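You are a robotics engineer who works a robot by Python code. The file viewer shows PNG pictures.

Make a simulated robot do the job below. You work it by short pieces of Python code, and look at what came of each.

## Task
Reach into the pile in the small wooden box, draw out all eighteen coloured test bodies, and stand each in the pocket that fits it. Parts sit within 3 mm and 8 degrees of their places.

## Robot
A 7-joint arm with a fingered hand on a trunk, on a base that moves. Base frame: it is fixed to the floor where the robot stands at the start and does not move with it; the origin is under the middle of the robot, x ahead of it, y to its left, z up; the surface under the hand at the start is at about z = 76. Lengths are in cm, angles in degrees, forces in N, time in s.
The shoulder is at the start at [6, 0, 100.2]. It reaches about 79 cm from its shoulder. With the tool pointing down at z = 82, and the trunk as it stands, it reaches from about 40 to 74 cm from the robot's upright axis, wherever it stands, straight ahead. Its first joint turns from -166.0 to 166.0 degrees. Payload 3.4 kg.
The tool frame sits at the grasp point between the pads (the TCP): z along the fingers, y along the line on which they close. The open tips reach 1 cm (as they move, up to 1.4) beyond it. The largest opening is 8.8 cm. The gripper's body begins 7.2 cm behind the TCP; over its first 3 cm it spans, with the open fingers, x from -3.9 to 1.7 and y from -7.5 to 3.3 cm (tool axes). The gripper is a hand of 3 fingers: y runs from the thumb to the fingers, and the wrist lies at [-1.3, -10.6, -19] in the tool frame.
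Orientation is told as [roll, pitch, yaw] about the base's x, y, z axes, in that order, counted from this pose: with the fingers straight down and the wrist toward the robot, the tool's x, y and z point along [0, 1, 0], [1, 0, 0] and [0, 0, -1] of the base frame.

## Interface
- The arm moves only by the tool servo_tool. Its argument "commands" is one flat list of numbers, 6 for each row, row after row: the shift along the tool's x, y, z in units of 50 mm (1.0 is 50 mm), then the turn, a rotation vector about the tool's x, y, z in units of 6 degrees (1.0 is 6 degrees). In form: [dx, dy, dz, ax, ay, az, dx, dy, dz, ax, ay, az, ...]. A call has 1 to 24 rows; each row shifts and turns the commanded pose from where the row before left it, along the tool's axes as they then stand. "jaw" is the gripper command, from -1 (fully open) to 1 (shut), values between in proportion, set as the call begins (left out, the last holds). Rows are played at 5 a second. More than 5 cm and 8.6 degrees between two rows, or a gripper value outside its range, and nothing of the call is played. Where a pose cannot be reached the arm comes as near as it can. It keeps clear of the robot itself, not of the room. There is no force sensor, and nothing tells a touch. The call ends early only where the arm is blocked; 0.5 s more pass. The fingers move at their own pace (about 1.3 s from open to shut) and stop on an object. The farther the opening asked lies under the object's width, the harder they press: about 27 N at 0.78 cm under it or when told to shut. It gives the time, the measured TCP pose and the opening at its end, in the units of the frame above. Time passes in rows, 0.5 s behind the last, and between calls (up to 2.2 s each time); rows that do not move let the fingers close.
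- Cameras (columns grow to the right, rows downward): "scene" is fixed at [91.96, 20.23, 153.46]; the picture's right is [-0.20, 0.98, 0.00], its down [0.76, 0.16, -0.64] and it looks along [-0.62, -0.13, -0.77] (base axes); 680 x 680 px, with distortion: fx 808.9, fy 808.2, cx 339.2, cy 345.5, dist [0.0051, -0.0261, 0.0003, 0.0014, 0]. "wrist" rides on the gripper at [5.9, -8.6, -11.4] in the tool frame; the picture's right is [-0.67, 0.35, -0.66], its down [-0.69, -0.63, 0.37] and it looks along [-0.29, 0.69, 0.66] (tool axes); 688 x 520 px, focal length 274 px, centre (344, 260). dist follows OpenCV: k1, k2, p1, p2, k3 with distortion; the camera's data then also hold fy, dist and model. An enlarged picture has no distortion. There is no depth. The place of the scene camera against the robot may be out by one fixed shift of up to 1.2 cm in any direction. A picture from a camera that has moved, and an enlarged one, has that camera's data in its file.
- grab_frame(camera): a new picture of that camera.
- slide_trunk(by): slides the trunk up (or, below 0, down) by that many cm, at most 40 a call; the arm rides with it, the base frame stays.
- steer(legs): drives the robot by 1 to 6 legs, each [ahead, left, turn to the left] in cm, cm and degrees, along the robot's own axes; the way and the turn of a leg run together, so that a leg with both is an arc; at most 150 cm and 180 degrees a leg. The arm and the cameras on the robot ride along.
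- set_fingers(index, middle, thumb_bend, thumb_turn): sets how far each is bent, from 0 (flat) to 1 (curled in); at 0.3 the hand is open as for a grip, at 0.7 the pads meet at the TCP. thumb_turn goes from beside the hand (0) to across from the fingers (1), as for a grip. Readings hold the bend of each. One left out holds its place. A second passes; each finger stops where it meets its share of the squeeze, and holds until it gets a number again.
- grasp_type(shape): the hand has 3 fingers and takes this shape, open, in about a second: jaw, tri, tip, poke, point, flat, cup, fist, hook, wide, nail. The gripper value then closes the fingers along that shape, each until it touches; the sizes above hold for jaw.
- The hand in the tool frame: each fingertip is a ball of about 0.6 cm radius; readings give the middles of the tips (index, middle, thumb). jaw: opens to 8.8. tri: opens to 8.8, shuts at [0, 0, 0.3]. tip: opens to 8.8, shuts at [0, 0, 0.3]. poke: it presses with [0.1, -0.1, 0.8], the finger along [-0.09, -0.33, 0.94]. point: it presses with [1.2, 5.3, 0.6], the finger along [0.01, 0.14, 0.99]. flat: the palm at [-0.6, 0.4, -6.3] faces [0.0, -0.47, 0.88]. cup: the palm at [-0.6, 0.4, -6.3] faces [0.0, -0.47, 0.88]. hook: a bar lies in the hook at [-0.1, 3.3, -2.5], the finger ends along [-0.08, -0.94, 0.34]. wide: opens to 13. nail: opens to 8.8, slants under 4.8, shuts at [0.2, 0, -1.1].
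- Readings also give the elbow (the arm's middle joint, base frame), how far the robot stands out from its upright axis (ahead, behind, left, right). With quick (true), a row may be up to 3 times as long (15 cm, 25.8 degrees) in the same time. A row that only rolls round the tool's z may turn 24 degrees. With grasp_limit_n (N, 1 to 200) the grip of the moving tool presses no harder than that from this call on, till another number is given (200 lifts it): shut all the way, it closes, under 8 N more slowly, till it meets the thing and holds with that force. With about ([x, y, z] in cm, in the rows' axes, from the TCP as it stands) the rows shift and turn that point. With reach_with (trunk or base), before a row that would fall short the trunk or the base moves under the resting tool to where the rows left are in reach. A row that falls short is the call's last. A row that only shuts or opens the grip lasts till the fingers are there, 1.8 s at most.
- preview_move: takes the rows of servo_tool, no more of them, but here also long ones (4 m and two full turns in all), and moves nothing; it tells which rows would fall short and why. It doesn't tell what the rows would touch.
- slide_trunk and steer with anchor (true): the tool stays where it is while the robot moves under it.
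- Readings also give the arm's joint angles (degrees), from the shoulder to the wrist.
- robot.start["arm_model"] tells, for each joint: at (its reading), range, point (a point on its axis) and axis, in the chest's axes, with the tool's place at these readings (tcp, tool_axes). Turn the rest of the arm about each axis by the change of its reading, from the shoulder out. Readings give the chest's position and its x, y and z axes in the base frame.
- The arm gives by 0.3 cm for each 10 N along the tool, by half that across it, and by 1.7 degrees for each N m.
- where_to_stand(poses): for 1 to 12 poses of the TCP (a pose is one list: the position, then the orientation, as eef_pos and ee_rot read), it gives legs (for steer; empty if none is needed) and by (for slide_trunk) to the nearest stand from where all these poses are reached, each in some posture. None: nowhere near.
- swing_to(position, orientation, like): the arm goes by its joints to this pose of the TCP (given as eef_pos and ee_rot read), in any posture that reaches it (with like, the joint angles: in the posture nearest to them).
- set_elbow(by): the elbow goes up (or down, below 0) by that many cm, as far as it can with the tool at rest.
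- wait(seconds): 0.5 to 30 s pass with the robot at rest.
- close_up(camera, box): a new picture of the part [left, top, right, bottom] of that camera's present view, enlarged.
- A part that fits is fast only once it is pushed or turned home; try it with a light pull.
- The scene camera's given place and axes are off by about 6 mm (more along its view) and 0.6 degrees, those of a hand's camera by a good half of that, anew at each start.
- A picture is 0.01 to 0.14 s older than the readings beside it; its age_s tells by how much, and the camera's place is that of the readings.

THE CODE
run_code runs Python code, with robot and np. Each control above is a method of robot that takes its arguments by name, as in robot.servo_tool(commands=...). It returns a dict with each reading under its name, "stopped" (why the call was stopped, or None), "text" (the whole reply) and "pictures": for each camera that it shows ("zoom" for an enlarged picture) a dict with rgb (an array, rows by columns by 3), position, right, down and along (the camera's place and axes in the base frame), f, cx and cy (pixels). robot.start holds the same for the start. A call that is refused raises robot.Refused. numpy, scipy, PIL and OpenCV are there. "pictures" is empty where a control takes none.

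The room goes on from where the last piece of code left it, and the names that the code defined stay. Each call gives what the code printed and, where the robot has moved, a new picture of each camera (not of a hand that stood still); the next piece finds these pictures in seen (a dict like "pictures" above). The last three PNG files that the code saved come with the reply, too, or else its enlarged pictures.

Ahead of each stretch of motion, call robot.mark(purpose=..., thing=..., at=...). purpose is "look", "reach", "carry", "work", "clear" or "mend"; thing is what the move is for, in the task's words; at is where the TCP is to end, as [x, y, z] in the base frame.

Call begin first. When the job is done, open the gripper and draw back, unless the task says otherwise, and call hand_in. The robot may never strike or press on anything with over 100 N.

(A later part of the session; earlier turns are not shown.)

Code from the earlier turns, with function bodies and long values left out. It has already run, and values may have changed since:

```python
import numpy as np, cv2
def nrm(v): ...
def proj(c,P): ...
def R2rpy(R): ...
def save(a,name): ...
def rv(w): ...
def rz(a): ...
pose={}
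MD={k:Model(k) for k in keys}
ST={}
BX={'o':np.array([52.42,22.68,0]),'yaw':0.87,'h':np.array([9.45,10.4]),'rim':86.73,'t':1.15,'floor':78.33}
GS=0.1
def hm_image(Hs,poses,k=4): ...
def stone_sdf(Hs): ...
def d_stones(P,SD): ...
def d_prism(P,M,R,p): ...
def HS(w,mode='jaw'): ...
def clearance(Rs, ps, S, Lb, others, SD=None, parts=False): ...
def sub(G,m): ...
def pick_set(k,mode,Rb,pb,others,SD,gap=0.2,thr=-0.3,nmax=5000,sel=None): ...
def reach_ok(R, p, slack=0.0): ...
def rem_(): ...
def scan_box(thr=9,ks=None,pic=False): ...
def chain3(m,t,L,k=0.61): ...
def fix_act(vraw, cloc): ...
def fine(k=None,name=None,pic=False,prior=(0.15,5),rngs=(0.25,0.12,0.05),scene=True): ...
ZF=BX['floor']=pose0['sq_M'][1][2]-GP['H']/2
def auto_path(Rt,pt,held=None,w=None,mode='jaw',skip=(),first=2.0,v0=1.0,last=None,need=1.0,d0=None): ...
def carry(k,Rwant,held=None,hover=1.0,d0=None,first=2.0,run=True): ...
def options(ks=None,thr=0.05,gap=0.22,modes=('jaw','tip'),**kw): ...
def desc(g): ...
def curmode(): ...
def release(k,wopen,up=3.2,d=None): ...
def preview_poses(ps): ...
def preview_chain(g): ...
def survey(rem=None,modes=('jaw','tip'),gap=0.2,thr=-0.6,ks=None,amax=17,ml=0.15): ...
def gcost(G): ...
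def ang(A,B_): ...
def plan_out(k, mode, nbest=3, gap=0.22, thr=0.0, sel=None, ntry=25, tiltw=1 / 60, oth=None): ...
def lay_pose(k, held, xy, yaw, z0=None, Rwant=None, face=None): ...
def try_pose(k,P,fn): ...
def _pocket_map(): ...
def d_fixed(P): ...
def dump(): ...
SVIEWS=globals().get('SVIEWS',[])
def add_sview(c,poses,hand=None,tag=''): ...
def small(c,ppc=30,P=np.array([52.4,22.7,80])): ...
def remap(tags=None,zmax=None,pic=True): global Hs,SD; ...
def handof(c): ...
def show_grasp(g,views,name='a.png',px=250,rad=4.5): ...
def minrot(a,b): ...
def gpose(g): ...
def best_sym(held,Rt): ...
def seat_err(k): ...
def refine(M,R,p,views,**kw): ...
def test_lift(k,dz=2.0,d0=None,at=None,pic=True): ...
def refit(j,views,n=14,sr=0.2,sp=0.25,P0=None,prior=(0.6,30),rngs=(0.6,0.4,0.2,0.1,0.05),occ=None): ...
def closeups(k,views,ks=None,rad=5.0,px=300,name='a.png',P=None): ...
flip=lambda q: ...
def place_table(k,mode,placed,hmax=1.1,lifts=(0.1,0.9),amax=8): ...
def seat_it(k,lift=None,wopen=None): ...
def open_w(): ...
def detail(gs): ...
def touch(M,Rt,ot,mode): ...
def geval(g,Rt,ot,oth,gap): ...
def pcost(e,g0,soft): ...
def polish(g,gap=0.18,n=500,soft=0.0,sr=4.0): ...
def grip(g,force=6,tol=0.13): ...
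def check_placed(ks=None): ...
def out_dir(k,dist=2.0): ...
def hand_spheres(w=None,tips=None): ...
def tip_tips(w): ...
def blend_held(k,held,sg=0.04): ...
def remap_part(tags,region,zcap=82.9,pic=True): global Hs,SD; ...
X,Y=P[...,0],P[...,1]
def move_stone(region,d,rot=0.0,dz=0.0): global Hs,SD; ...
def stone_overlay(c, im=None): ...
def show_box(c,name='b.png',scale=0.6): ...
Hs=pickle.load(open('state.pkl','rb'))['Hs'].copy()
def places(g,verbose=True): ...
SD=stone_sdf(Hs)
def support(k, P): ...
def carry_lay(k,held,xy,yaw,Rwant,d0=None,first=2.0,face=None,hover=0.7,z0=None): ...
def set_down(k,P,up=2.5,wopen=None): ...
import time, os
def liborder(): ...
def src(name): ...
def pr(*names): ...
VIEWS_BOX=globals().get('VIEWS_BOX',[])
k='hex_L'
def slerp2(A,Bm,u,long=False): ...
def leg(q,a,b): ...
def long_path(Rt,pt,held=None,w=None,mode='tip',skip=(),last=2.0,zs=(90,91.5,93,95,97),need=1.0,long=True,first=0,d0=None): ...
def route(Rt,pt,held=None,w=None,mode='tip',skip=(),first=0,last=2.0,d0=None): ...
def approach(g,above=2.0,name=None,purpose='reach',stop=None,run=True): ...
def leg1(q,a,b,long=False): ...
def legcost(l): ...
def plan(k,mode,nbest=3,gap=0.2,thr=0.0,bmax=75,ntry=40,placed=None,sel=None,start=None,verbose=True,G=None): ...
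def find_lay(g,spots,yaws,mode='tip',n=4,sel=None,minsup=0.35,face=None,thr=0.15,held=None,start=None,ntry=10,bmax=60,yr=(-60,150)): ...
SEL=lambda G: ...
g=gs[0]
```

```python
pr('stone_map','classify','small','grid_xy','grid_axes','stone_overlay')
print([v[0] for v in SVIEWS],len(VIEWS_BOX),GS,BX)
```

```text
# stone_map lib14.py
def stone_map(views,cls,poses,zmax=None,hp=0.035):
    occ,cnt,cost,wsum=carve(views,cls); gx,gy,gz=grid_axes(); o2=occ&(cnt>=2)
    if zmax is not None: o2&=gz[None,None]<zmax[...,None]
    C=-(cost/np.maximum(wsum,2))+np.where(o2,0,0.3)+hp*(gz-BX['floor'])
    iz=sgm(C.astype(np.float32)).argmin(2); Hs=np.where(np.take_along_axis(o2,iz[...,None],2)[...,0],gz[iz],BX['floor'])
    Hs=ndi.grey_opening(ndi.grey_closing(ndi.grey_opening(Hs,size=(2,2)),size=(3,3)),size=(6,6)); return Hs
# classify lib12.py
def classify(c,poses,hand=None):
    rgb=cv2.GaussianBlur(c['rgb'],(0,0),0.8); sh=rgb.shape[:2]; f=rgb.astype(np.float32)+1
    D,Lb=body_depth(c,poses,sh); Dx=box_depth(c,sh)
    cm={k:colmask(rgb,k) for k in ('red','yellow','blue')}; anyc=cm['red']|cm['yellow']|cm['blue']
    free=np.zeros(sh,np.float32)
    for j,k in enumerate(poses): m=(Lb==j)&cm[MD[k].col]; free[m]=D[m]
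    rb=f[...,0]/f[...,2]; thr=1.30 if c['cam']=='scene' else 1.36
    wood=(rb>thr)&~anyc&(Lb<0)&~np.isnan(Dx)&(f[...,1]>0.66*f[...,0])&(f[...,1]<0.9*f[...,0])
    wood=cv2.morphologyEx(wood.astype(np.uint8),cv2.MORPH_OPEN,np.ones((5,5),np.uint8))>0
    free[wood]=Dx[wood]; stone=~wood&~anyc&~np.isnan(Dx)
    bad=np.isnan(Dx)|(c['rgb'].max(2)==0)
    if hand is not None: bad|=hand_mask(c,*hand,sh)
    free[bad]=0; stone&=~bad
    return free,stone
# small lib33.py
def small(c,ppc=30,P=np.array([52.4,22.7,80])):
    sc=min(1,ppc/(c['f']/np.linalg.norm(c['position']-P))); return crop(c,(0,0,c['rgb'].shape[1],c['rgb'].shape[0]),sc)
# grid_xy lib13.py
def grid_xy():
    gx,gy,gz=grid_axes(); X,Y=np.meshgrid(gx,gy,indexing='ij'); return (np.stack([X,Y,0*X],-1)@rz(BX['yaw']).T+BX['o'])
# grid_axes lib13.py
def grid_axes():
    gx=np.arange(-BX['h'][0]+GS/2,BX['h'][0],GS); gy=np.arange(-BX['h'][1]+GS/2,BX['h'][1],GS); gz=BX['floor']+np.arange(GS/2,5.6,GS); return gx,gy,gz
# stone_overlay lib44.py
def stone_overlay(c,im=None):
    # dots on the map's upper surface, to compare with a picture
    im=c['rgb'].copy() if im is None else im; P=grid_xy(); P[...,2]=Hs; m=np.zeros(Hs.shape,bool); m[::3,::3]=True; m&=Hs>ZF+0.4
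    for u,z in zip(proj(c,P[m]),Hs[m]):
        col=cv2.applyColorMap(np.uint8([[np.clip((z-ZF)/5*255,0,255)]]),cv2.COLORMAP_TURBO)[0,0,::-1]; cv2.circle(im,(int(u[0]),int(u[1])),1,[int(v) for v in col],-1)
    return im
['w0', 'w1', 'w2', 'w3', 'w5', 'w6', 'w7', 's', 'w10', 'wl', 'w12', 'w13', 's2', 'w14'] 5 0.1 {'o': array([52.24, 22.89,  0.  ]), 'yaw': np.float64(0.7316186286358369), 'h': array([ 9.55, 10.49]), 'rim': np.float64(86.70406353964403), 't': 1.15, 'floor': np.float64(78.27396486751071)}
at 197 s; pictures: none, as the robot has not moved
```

```python
for i,(c_,ps_,act_,tp_) in enumerate(VIEWS_BOX): add_sview(c_,ps_,(act_[0],act_[1],tp_),'n%d'%i)
add_sview(ST['boxview'],dict(pose),None,'s3')
Hold=Hs.copy(); t0=time.time()
remap(['n0','n1','n2','n3','n4','s3'],pic=False); H1=Hs.copy(); print(time.time()-t0)
remap(['n0','n1','n2','n3','n4','s3','w14','w13','w12','w10','w0','w1','w2'],pic=False); H2=Hs.copy()
ps_={j:pose[j] for j in rem_()}
save(np.hstack([hm_image(H1,ps_,3),hm_image(H2,ps_,3)]),'c.png')
Hs=Hold; SD=stone_sdf(Hs)
ims=[]
for t_,cs,cl in SVIEWS:
    im=cv2.resize(cs['rgb'],(330,300),interpolation=cv2.INTER_AREA); cv2.putText(im,t_,(5,20),0,0.7,(255,255,0),2); ims.append(im)
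while len(ims)%5: ims.append(np.zeros_like(ims[0]))
save(np.vstack([np.hstack(ims[i:i+5]) for i in range(0,len(ims),5)]),'a.png')
```

```text
4.303642988204956
at 197 s; pictures: c.png, a.png
```

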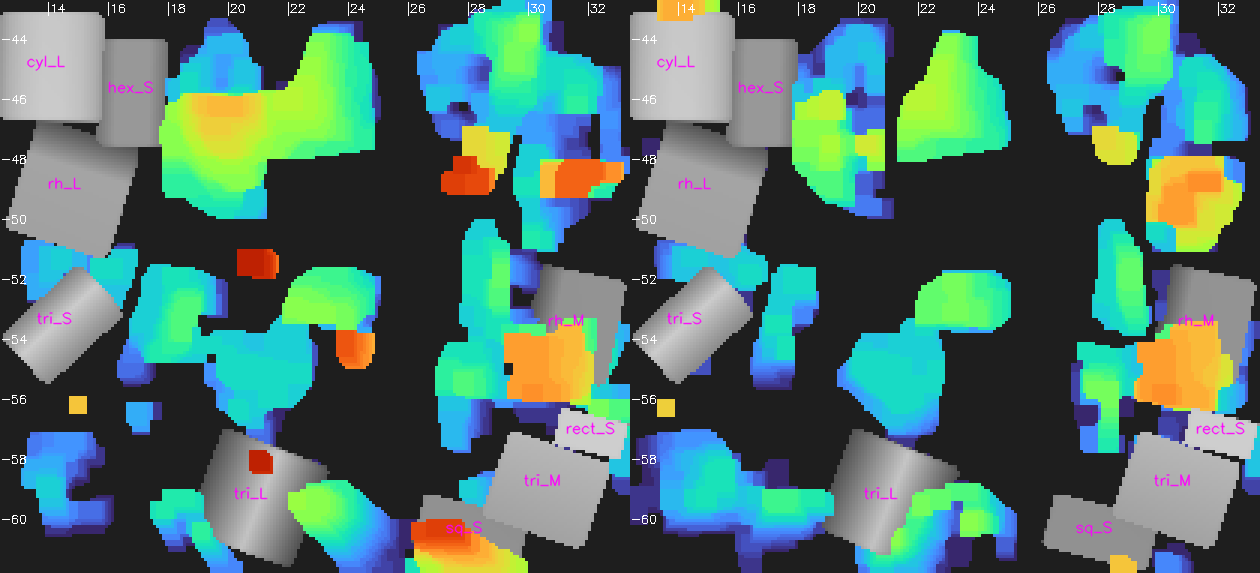

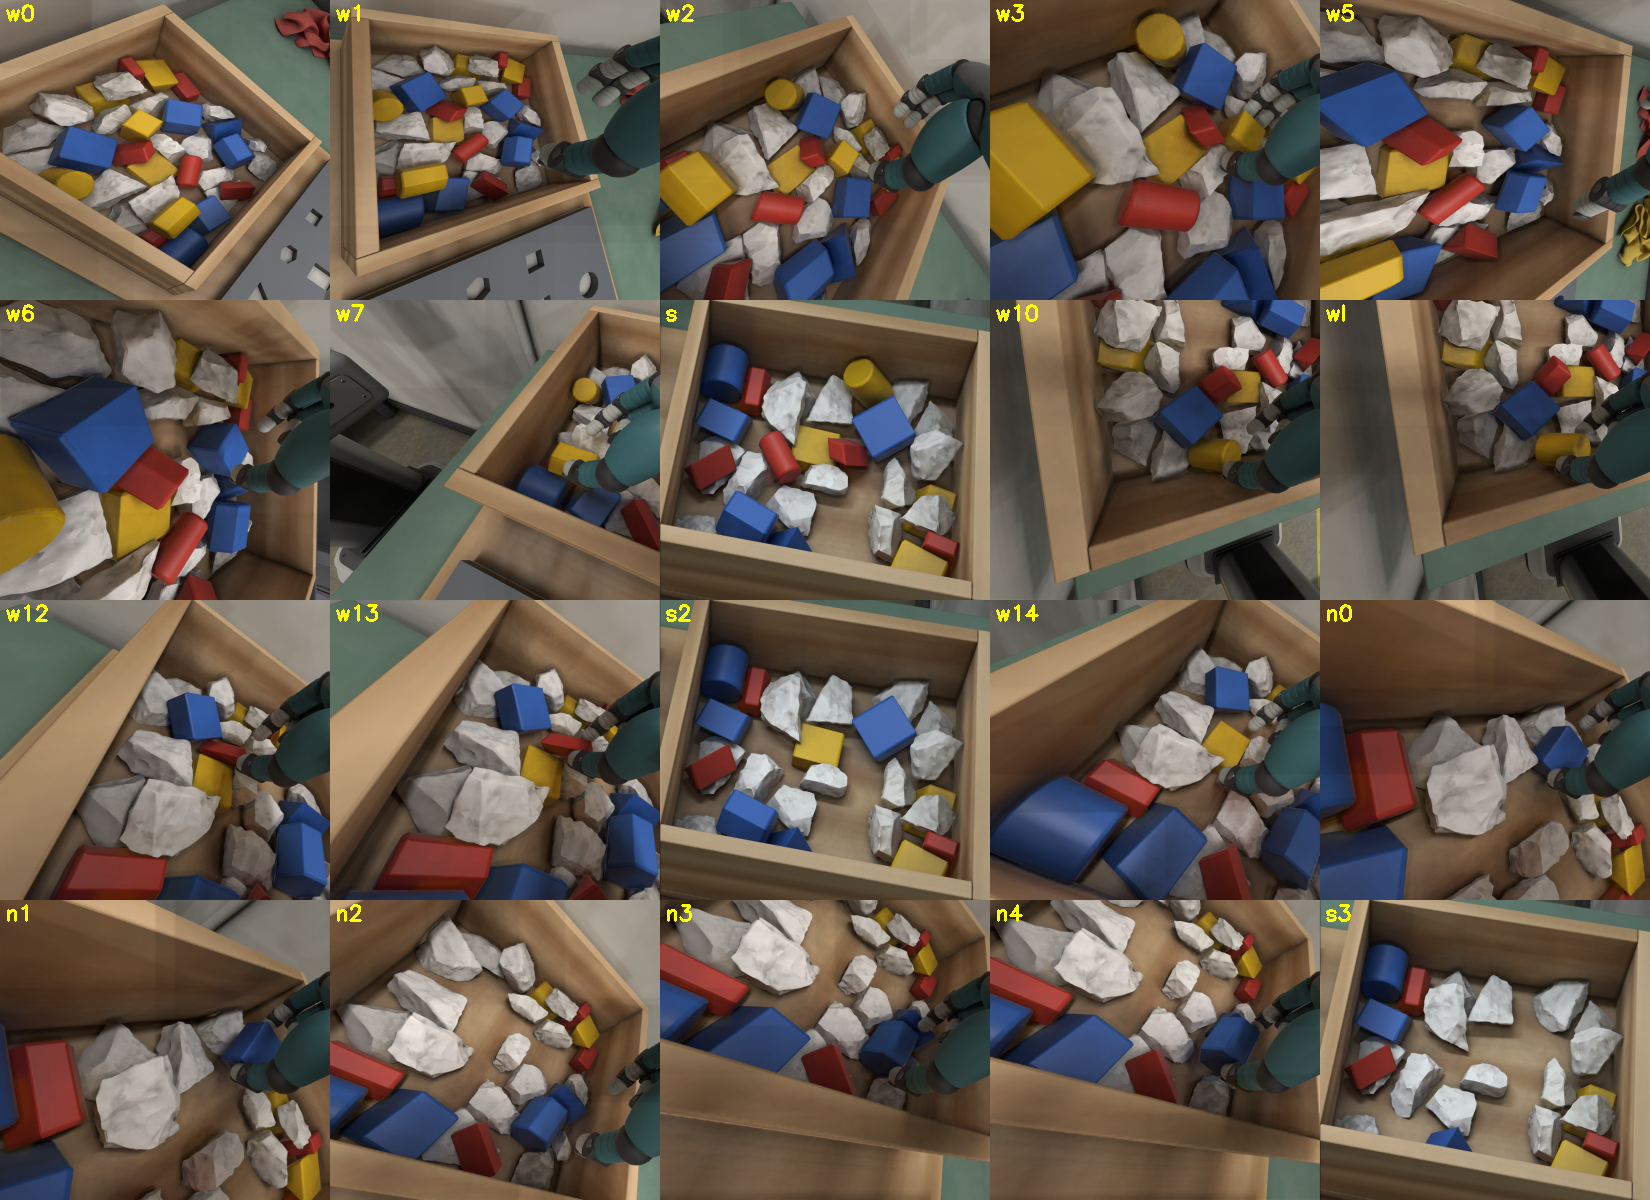

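```python
Hm=np.median([Hold,H1,H2],0)
reg=lambda x0,x1,y0,y1:(X>x0)&(X<x1)&(Y>y0)&(Y<y1)
Hm=np.where(reg(43,50.5,17.5,21.3),np.maximum(H1,H2),Hm)          # A, B
Hm=np.where(reg(51,55.8,16.2,19.6),np.maximum(H1,Hold),Hm)        # L
Hm=np.where(reg(47.6,51.6,29,33.5),Hold,Hm)                       # F
Hm=np.where(reg(46.9,49.6,26.5,29.3),ZF,Hm)
Hm=np.where(reg(57,62,12,25.5),np.maximum(Hold,np.minimum(H1,H2)),Hm)
Hm=np.where(reg(58.6,62,25.5,33.5),ZF,Hm)
Hs=Hm.astype(np.float32); SD=stone_sdf(Hs)
save(hm_image(Hs,{j:pose[j] for j in rem_()}),'c.png')
show_box(ST['boxview'],'b.png',0.7); show_box(VIEWS_BOX[2][0],'a.png',0.7)
```

```text
at 197 s; pictures: c.png, b.png, a.png
```

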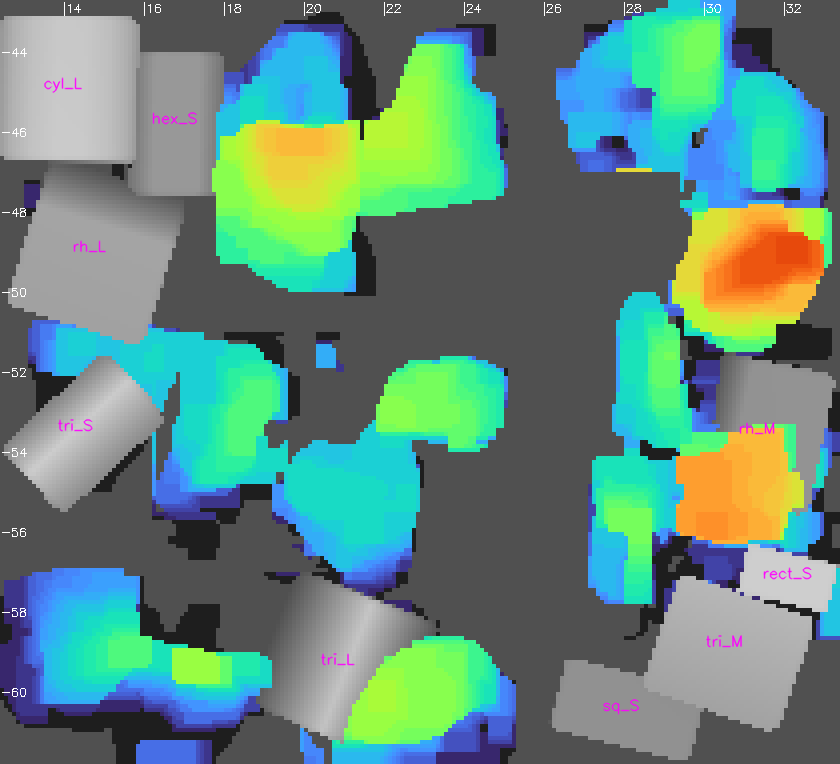

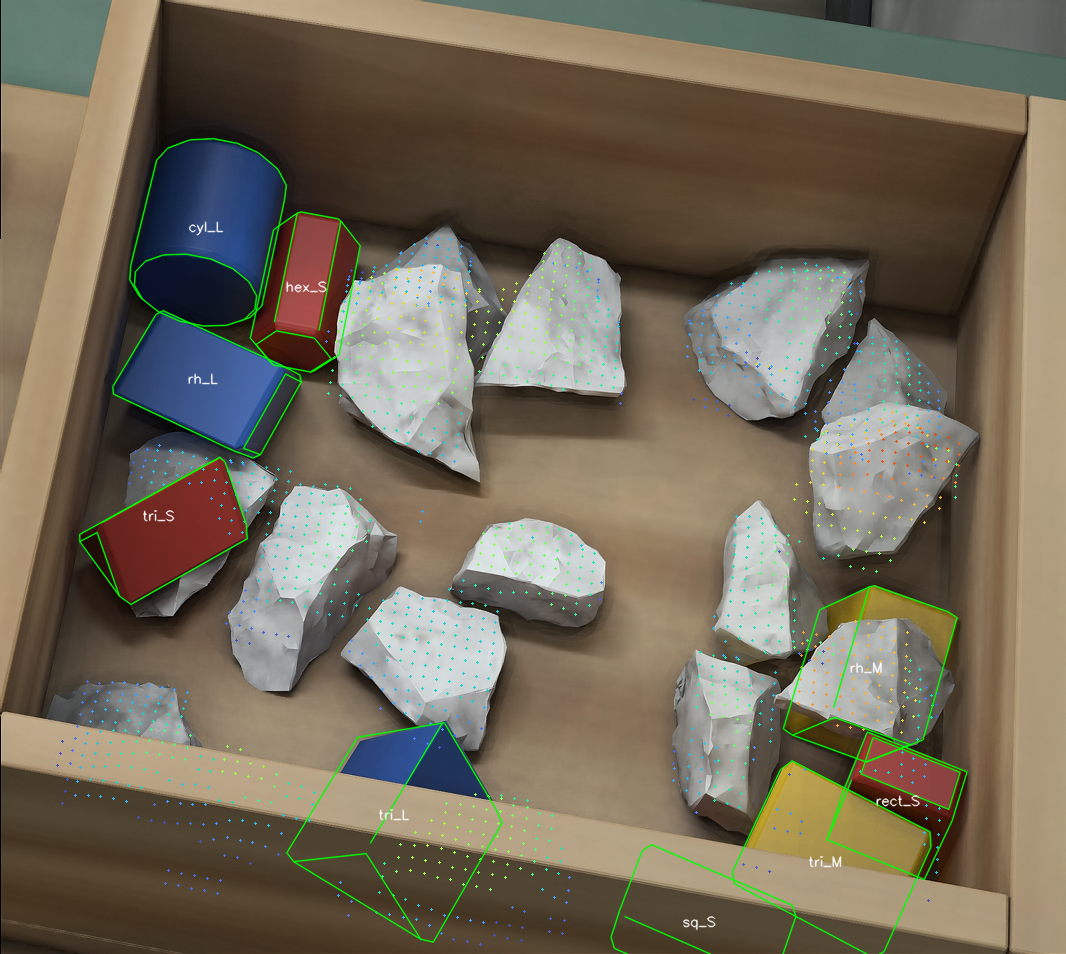

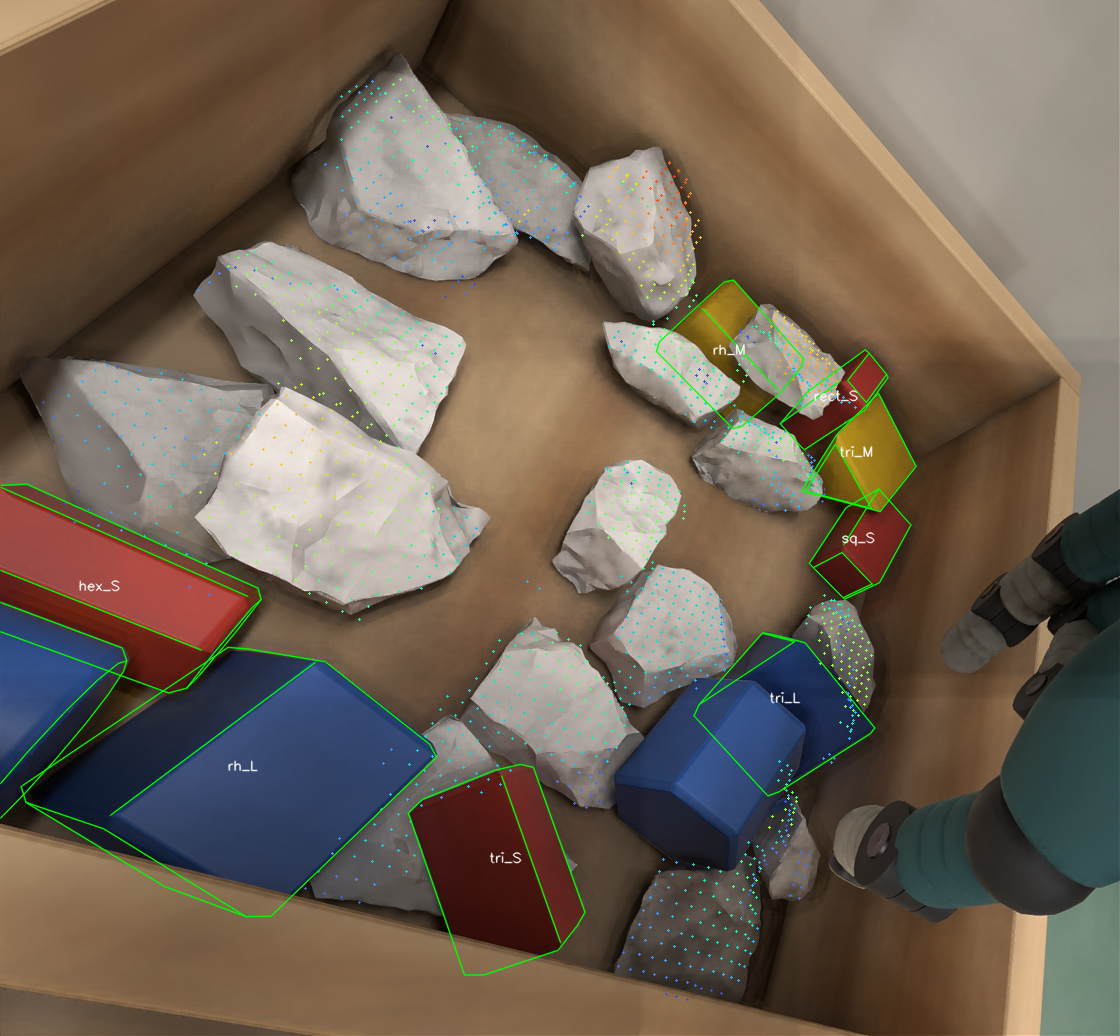

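```python
open('/workdir/runs/start0/lib50.py','w').write('''
def polish2(g,oth,gap=0.18,n=600,soft=0.0,sr=5.0,SDx=None,wang=1/200,amax=14):
    Rb,pb=pose[g['k']]; rs=np.random.RandomState(1)
    def cost(e):
        c=e['parts']; return -min(c[0],0.3)*5+max(0.1-c[0],0)*15-min(c[1]+soft,0.25)*4-min(c[2]+soft,0.25)*4+max(e['al']-6,0)/15+max(e['al']-amax,0)/1.5+max(0.45-e['mg'],0)*2+max(0.2-e['mg'],0)*20+max(0.12-e['me'],0)*20+float(ang(e['Rt'],g['Rt']))*wang+abs(e['ecc'])*0.6+max(abs(e['ecc'])-0.35,0)*5+(0 if reach_ok(e['R'][None],e['p'][None])[0] else 5)
    best=geval(g,g['Rt'],g['ot'],oth,gap); bc=cost(best) if best else 1e9; cur=best or g
    for i in range(n):
        s_=rs.choice([0.2,0.6,1.5]); Q=rv(rs.randn(3)*np.radians(sr)*s_*(rs.rand(3)<0.5)); e=geval(g,cur['Rt']@Q,cur['ot']+rs.randn(3)*0.1*s_,oth,gap)
        if e is not None and cost(e)<bc: cur=best=e; bc=cost(e)
    if best: best['pc']=bc
    return best
def hunt(k,mode='tip',thr=-1.2,n=4,skip=(),sel=None,it=400,verbose=True,soft=0.0,sep=35):
    oth={j:pose[j] for j in rem_() if j!=k and j not in skip}
    G=pick_set(k,mode,*pose[k],oth,SD,gap=0.18,thr=thr,sel=lambda G:(G['al']<17)&(G['ml']>0.15)&(True if sel is None else sel(G)))
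    if len(G['w']): G=sub(G,reach_ok(G['R'],G['p']))
    out=[];tried=[]
    for i in np.argsort(-G['cl']):
        if len(tried)>=n: break
        if any(ang(G['R'][i],a)<sep for a in tried): continue
        tried.append(G['R'][i]); g={a:v[i] for a,v in G.items()}; g.update(k=k,mode=mode); e=polish2(g,oth,n=it,soft=soft)
        if e: out.append(e)
    out.sort(key=lambda e:e['pc'])
    if verbose:
        for e in out: print(k,'pc %.2f'%e['pc'],e['parts'].round(2),'al %.0f mg %.2f beta %.0f'%(e['al'],e['mg'],e['beta']),R2rpy(e['R']).round(),e['p'].round(1))
        if not out: print(k,'none')
    return out
''')
exec(open('/workdir/runs/start0/lib50.py').read()); t0=time.time()
HU={j:hunt(j) for j in rem_()}
print(time.time()-t0)
```

```text
tri_S pc 3.95 [ 0.01 -0.01 -0.2 ] al 10 mg 0.16 beta 999 [-32.  -0. -38.] [53.8 14.9 80.5]
rh_L pc 4.43 [ 0.25 -0.85 -0.25] al 14 mg 0.20 beta 70 [-29.  17. -16.] [49.  14.1 80.5]
rh_L pc 6.23 [ 0.6  -0.99 -0.66] al 14 mg 0.21 beta 30 [-44.  18. -13.] [49.9 16.  80.4]
rh_L pc 17.26 [-0.65 -0.12  0.04] al 14 mg 0.22 beta 999 [-26.   5.  65.] [49.2 15.4 80.3]
tri_L pc 23.27 [-1.17  3.57  0.28] al 1 mg 0.32 beta 999 [ -8.   1. -21.] [59.4 21.1 80.9]
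tri_M pc 24.19 [-1.17  0.84 -0.  ] al 3 mg 0.29 beta 999 [-18.  -0.  73.] [58.5 30.9 80.8]
rect_S pc 0.26 [ 0.31 -0.14 -0.14] al 6 mg 0.20 beta 15 [ 28.  -2. -17.] [57.1 32.  81.8]
rect_S pc 0.57 [ 0.32 -0.11 -0.27] al 3 mg 0.20 beta 50 [ 50.  -1. -16.] [57.  31.8 81.7]
rect_S pc 26.69 [-1.18 -0.3  -0.09] al 2 mg 0.47 beta 5 [ 3. -0. 77.] [57.2 32.  80.9]
rect_S pc 27.40 [-1.15 -0.   -0.69] al 3 mg 0.54 beta -35 [-28.  -0.  77.] [57.  32.2 81.1]
rh_M pc 3.96 [ 0.6  -0.28 -1.05] al 4 mg 0.38 beta 999 [ 21.   1. -14.] [53.4 31.4 79.9]
cyl_L pc 12.30 [-0.12 -0.34 -0.2 ] al 21 mg 0.24 beta -80 [10. 44. 92.] [43.8 14.8 80.8]
cyl_L pc 17.33 [-0.81 -0.04  0.8 ] al 13 mg 0.47 beta -70 [ 13. -10.  88.] [46.2 13.8 80.8]
cyl_L pc 17.36 [-0.81  0.06  0.8 ] al 12 mg 0.21 beta 70 [-22. -13.  91.] [46.3 13.8 80.7]
cyl_L pc 24.87 [-1.11 -0.46  0.84] al 12 mg 0.44 beta 35 [-58.  -3.  90.] [43.6 14.  79.7]
sq_S pc 1.99 [ 0.23 -0.72 -0.04] al 3 mg 0.41 beta 999 [-23.   1.  76.] [60.1 28.2 79.8]
hex_S pc 15.19 [-0.15 -1.01 -0.99] al 6 mg 0.11 beta 85 [-2. 28. 85.] [44.8 17.1 80. ]
36.87949323654175
at 197 s; pictures: none, as the robot has not moved
```

```python
k='rect_S'; g=HU[k][0]; oth={j:pose[j] for j in rem_() if j!=k}
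g=polish2(g,oth,gap=0.15,n=1200,soft=0.1); print(g['parts'].round(2),g['al'],g['mg'],R2rpy(g['R']).round(),g['p'].round(2),g['wo'])
pl=places(g)
pr('show_grasp','gpose')
views=[crop_around(c_,pose[k][1],5) if 'crop_around' in globals() else c_ for c_ in (ST['boxview'],VIEWS_BOX[2][0])]
show_grasp(g,[ST['boxview'],VIEWS_BOX[2][0],VIEWS_BOX[1][0]])
```

```text
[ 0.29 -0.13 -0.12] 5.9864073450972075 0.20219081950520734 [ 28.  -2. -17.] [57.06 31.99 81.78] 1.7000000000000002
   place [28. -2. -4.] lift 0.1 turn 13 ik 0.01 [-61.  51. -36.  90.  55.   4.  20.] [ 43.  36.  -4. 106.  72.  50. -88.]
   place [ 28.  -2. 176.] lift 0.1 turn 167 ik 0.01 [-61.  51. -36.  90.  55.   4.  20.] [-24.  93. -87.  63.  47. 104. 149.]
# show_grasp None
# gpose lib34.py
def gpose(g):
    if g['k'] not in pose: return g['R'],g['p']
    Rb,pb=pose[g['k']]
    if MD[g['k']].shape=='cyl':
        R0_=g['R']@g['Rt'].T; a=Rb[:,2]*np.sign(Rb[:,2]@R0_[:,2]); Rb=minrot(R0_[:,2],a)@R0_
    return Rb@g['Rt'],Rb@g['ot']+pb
at 197 s; pictures: a.png
```

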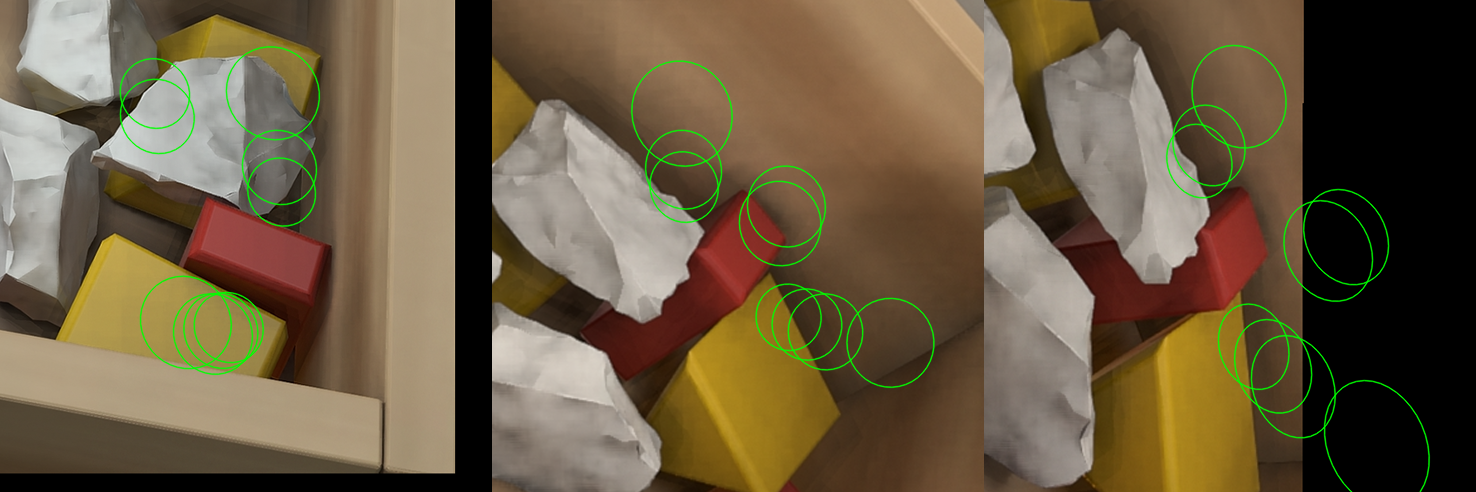

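```python
pr('crop','around','proj')
def vcrop(c,P,rad,size=500):
    u=proj(c,np.array(P,float)); ppc=c['f']/((np.array(P)-c['position'])@c['along']); r=rad*ppc
    # look straight at the point: a virtual camera with the same centre
    z=nrm(np.array(P)-c['position']); x=nrm(np.cross(z,[0,0,1.])); y=np.cross(z,x); d=np.linalg.norm(np.array(P)-c['position']); f=size/2/rad*d
    v=dict(position=c['position'],right=x,down=y,along=z,f=f,cx=(size-1)/2,cy=(size-1)/2,cam=c.get('cam'))
    uu,vv=np.meshgrid(np.arange(size),np.arange(size)); D=z+((uu-v['cx'])/f)[...,None]*x+((vv-v['cy'])/f)[...,None]*y
    m=proj(c,(c['position']+D*d).reshape(-1,3)).reshape(size,size,2).astype(np.float32); v['rgb']=cv2.remap(c['rgb'],m[...,0],m[...,1],cv2.INTER_CUBIC); return v
def sheet(vs,name='a.png',cols=3,grid=True,ims=None):
    out=[]
    for i,v in enumerate(vs):
        im=(v['rgb'] if ims is None else ims[i]).copy()
        if grid:
            for t in range(0,im.shape[0],50): cv2.line(im,(t,0),(t,6),(255,255,0),1); cv2.line(im,(0,t),(6,t),(255,255,0),1)
        cv2.putText(im,str(i),(8,24),0,0.7,(255,255,0),2); out.append(im)
    while len(out)%cols: out.append(np.zeros_like(out[0]))
    save(np.vstack([np.hstack(out[i:i+cols]) for i in range(0,len(out),cols)]),name)
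sv={t:c for t,c,_ in SVIEWS}
PI=[55,31.3,81]
VI=[vcrop(c_,PI,3.2) for c_ in (ST['boxview'],VIEWS_BOX[2][0],VIEWS_BOX[1][0],sv['w5'],sv['w6'],sv['w10'])]
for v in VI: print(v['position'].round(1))
sheet(VI)
```

```text
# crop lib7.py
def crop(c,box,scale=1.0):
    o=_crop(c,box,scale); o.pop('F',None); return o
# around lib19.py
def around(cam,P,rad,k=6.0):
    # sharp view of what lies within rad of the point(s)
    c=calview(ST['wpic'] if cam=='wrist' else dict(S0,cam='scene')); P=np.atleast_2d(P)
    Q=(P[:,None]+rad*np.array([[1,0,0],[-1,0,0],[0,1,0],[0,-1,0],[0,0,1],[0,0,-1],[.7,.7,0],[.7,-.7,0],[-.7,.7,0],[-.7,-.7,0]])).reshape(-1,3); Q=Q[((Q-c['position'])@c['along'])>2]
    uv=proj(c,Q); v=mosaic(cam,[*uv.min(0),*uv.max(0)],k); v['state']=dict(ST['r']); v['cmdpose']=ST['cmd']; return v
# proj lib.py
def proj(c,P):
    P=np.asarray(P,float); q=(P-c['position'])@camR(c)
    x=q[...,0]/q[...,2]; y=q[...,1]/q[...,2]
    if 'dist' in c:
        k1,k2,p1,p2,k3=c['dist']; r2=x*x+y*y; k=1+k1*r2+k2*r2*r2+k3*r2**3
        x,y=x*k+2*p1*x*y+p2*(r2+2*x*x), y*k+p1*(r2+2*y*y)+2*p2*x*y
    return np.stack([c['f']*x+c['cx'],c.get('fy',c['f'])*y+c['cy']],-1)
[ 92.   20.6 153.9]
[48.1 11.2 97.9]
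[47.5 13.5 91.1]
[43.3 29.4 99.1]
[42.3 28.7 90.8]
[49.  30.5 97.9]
at 197 s; pictures: a.png
```

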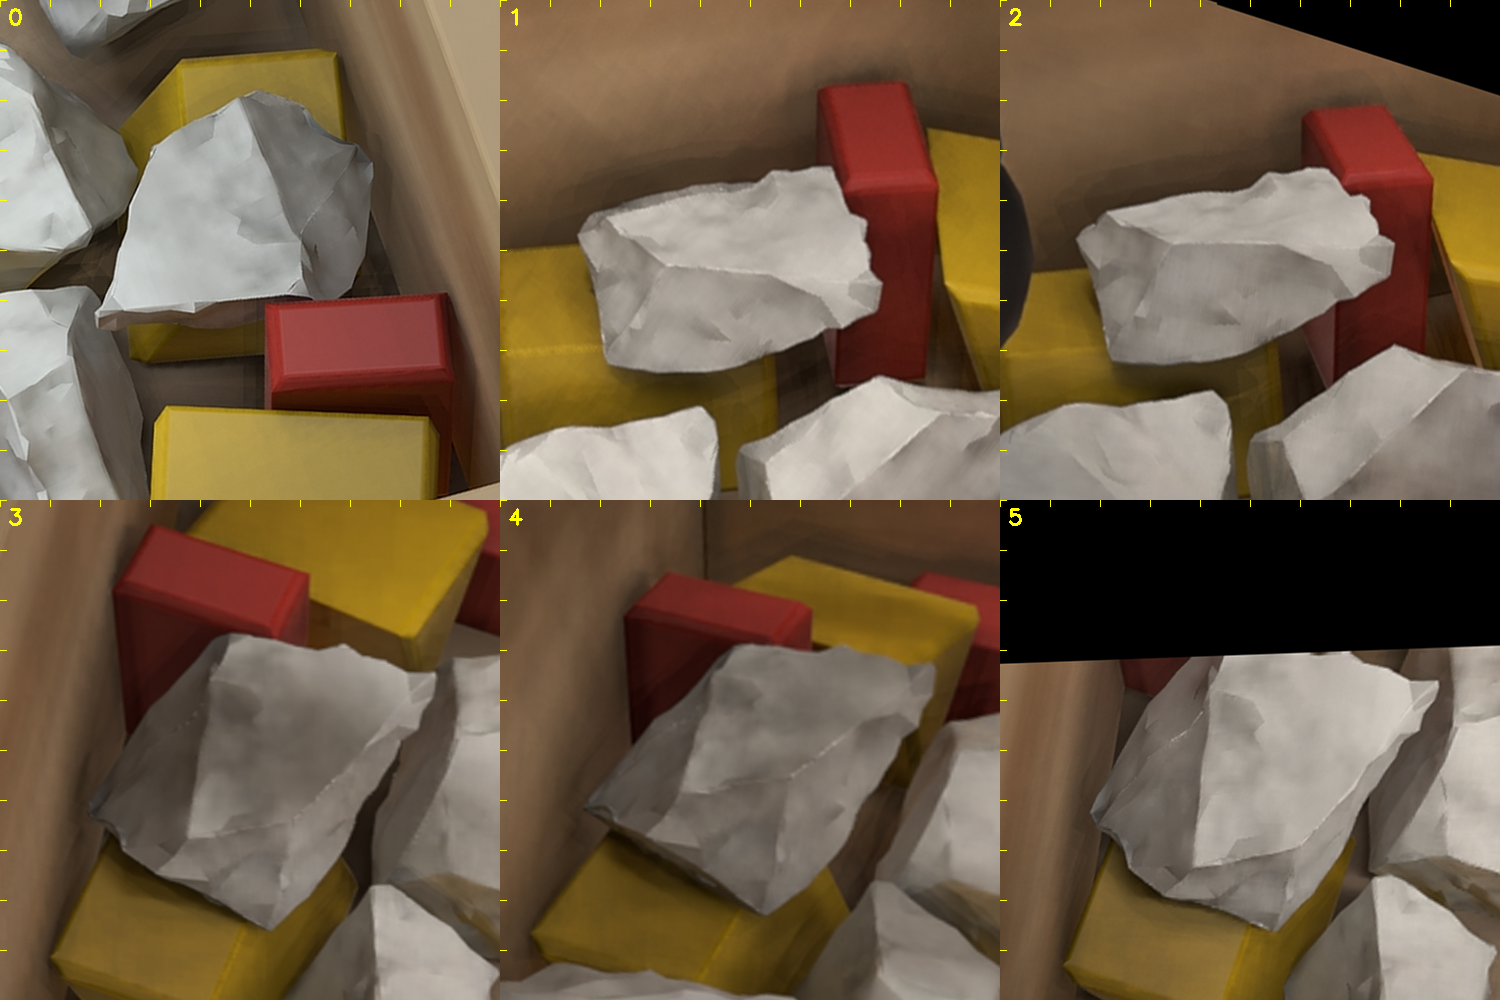

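```python
def hull_from(vs,polys,P,rad=3.2,st=0.06,grow=0):
    g_=np.arange(-rad,rad,st); V=np.stack(np.meshgrid(g_,g_,g_,indexing='ij'),-1).reshape(-1,3)+P; V=V[V[:,2]>ZF]
    for v,pl in zip(vs,polys):
        if pl is None: continue
        m=np.zeros(v['rgb'].shape[:2],np.uint8); cv2.fillConvexPoly(m,cv2.convexHull(np.array(pl,np.int32)),1)
        if grow: m=cv2.dilate(m,np.ones((2*grow+1,)*2,np.uint8))
        u=np.round(proj(v,V)).astype(int); ok=(u>=0).all(1)&(u<m.shape[0]).all(1); keep_=np.zeros(len(V),bool); keep_[ok]=m[u[ok,1],u[ok,0]]>0; V=V[keep_]
    for j in rem_(): V=V[d_prism(V,MD[j],*pose[j])>0]
    return V
def stamp(V,H=None):
    H=np.full(Hs.shape,ZF,np.float32) if H is None else H; q=(V-BX['o'])@rz(BX['yaw']); i=np.clip(((q[:,0]+BX['h'][0])/GS).astype(int),0,H.shape[0]-1); j=np.clip(((q[:,1]+BX['h'][1])/GS).astype(int),0,H.shape[1]-1)
    np.maximum.at(H,(i,j),V[:,2].astype(np.float32)); return H
polys=[[(97,318),(112,272),(150,150),(180,128),(240,95),(257,91),(300,105),(338,145),(360,147),(373,165),(368,245),(345,295),(300,330),(200,328),(100,330)],
[(78,235),(100,212),(200,185),(270,170),(330,167),(365,220),(382,285),(378,312),(270,357),(200,373),(120,370),(103,355),(92,275)],
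[(76,240),(108,210),(240,185),(270,174),(328,168),(370,200),(394,240),(391,278),(310,320),(230,360),(180,366),(112,358)],
[(88,308),(150,215),(225,135),(345,145),(435,175),(430,205),(390,250),(350,350),(272,431),(180,390),(115,345)],
[(83,308),(150,230),(235,145),(350,146),(432,165),(432,200),(390,260),(330,360),(265,415),(180,370),(110,325)],
[(91,312),(130,235),(190,160),(230,100),(350,110),(438,182),(430,215),(355,325),(305,410),(272,432),(175,400),(125,362)]]
VSI=hull_from(VI,polys,np.array(PI),grow=3); print(len(VSI)*0.06**3,VSI.min(0).round(2),VSI.max(0).round(2),VSI.mean(0).round(2))
HI=stamp(VSI); Hs=np.where(reg(52.6,57.2,29.3,33.6),ZF,Hs).astype(np.float32); Hs=np.where(reg(56,59,32.5,34),ZF,Hs); HnoI=Hs.copy(); Hs=np.maximum(Hs,HI).astype(np.float32); SD=stone_sdf(Hs)
for y_ in np.arange(29.4,33.3,0.4): print('%.1f'%y_,' '.join('%5.2f'%HI[np.unravel_index(np.argmin(np.hypot(X-x_,Y-y_)),X.shape)] for x_ in np.arange(53,56.7,0.4)))
HU['rect_S']=hunt('rect_S',it=900,n=3,sep=15,thr=-0.7)
```

```text
16.404984 [52.82 29.06 78.7 ] [56.42 33.26 82.78] [54.7  31.14 81.06]
29.4 78.27 78.27 78.27 78.27 78.27 81.28 82.42 82.18 78.27 78.27
29.8 78.27 78.27 78.27 80.92 82.30 82.66 82.42 82.18 78.27 78.27
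30.2 78.27 80.62 81.76 82.60 82.60 82.60 82.48 82.24 81.70 78.27
30.6 80.80 81.70 82.36 82.42 82.42 82.42 82.36 82.18 81.88 78.27
31.0 81.16 82.00 82.18 82.18 82.18 82.18 82.18 82.12 81.82 78.27
31.4 81.40 81.94 81.94 82.00 82.00 82.00 82.00 81.94 81.88 78.27
31.8 81.58 81.70 81.76 81.76 81.76 81.82 81.82 81.76 81.76 78.27
32.2 81.28 81.52 81.52 81.52 81.52 81.52 81.58 81.40 78.27 78.27
32.6 78.27 81.16 81.16 81.22 81.28 81.28 81.04 78.27 78.27 78.27
33.0 78.27 78.27 80.86 80.86 80.86 78.27 78.27 78.27 78.27 78.27
rect_S pc 1.04 [ 0.3  -0.13 -0.36] al 4 mg 0.20 beta 40 [ 37.  -1. -12.] [57.1 32.1 81.8]
rect_S pc 1.05 [ 0.29 -0.13 -0.34] al 5 mg 0.20 beta 50 [ 36.  -1. -12.] [57.1 32.1 81.8]
rect_S pc 1.35 [ 0.3  -0.12 -0.44] al 5 mg 0.20 beta 55 [ 45.  -1. -12.] [57.1 32.  81.7]
at 197 s; pictures: none, as the robot has not moved
```

```python
def tri_pts(vs,obs):
    A=np.zeros((3,3));b=np.zeros(3);rays=[]
    for i,u in obs.items():
        v=vs[i]; d=nrm(v['along']+(u[0]-v['cx'])/v['f']*v['right']+(u[1]-v['cy'])/v['f']*v['down']); M_=np.eye(3)-np.outer(d,d); A+=M_; b+=M_@v['position']; rays.append((M_,v['position']))
    P=np.linalg.solve(A,b); return P,[round(float(np.linalg.norm(M_@(P-o))),2) for M_,o in rays]
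OB=[{0:(240,97),3:(188,335),5:(196,365),4:(187,292),1:(108,215),2:(108,212)},{0:(302,290),3:(228,137),4:(236,146),1:(330,168),2:(328,169)},{0:(98,318),3:(435,175),5:(438,183),1:(380,285),2:(393,242)},
{0:(372,165),3:(89,308),4:(84,308),5:(92,312)},{0:(151,150),3:(272,431),4:(265,415),5:(272,431),1:(103,358),2:(112,358)},{3:(300,322),4:(292,277),5:(295,342),1:(165,266),2:(170,243)},{0:(300,232),3:(212,182),4:(213,178),5:(212,182),1:(272,172),2:(270,174)}]
TP=[]
for o_ in OB: P_,e=tri_pts(VI,o_); TP.append(P_); print(P_.round(2),e)
TP=np.array(TP)
```

```text
[53.23 31.7  81.69] [0.04, 0.05, 0.01, 0.05, 0.03, 0.02]
[56.2  31.7  81.76] [0.08, 0.08, 0.02, 0.04, 0.07]
[55.87 29.08 81.95] [0.02, 0.02, 0.04, 0.02, 0.05]
[54.03 33.23 80.54] [0.02, 0.03, 0.04, 0.01]
[52.86 30.66 80.25] [0.08, 0.0, 0.02, 0.06, 0.03, 0.04]
[53.64 30.52 81.71] [0.06, 0.02, 0.06, 0.03, 0.02]
[55.46 31.84 81.78] [0.12, 0.03, 0.05, 0.09, 0.04, 0.06]
at 197 s; pictures: none, as the robot has not moved
```

```python
pl_=np.linalg.lstsq(np.c_[TP[[0,1,2,5,6],:2],np.ones(5)],TP[[0,1,2,5,6],2],rcond=None)[0]
VSI2=VSI[(VSI[:,2]<VSI[:,:2]@pl_[:2]+pl_[2]+0.05)&(VSI[:,2]>79.9)]
HI=stamp(VSI2); Hs=np.maximum(HnoI,HI).astype(np.float32); SD=stone_sdf(Hs)
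HU['rect_S']=hunt('rect_S',it=1200,n=4,sep=10,thr=-0.7)
g=HU['rect_S'][0]
R,p=gpose(g); S,Lb=HS(g['wo'],'tip'); Pw=S[:,:3]@R.T+p
ds=d_stones(Pw,SD)-S[:,3]; dt=d_prism(Pw,MD['tri_M'],*pose['tri_M'])-S[:,3]; df=d_fixed(Pw)-S[:,3]
for i in np.where((ds<0.2)|(dt<0.2)|(df<0.45))[0]: print(i,Lb[i],S[i].round(2),Pw[i].round(2),'st %.2f tri %.2f fix %.2f'%(ds[i],dt[i],df[i]))
```

```text
rect_S pc 1.01 [ 0.3  -0.11 -0.35] al 3 mg 0.20 beta 40 [ 37.  -2. -14.] [57.1 32.  81.8]
rect_S pc 1.03 [ 0.31 -0.12 -0.37] al 3 mg 0.20 beta 45 [ 37.  -1. -13.] [57.1 32.  81.8]
rect_S pc 1.05 [ 0.29 -0.13 -0.34] al 5 mg 0.20 beta 50 [ 36.  -1. -12.] [57.1 32.1 81.8]
rect_S pc 1.21 [ 0.32 -0.13 -0.39] al 6 mg 0.21 beta 55 [ 40.  -1. -12.] [57.1 32.  81.7]
13 0 [ 0.07  1.73 -0.01  0.64] [58.77 31.68 81.87] st 1.76 tri 0.19 fix 1.15
14 0 [0.02 1.45 0.3  0.6 ] [58.54 31.88 81.58] st 1.56 tri -0.11 fix 0.98
37 3 [ 0.   -2.15 -1.07  0.76] [54.81 31.92 82.57] st 0.05 tri 2.31 fix 0.72
38 3 [ 0.   -1.92 -0.64  0.71] [55.1  32.12 82.24] st -0.19 tri 2.04 fix 0.59
39 2 [ 0.   -1.7  -0.22  0.66] [55.39 32.31 81.9 ] st -0.35 tri 1.78 fix 0.46
40 2 [ 0.   -1.47  0.21  0.6 ] [55.68 32.5  81.56] st -0.34 tri 1.56 fix 0.32
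41 3 [0.   1.66 0.69 0.33] [58.8  32.05 81.26] st 2.10 tri -0.11 fix 1.09
43 3 [ 0.   -1.77  0.58  0.33] [55.44 32.78 81.26] st -0.10 tri 2.12 fix 0.31
at 197 s; pictures: none, as the robot has not moved
```

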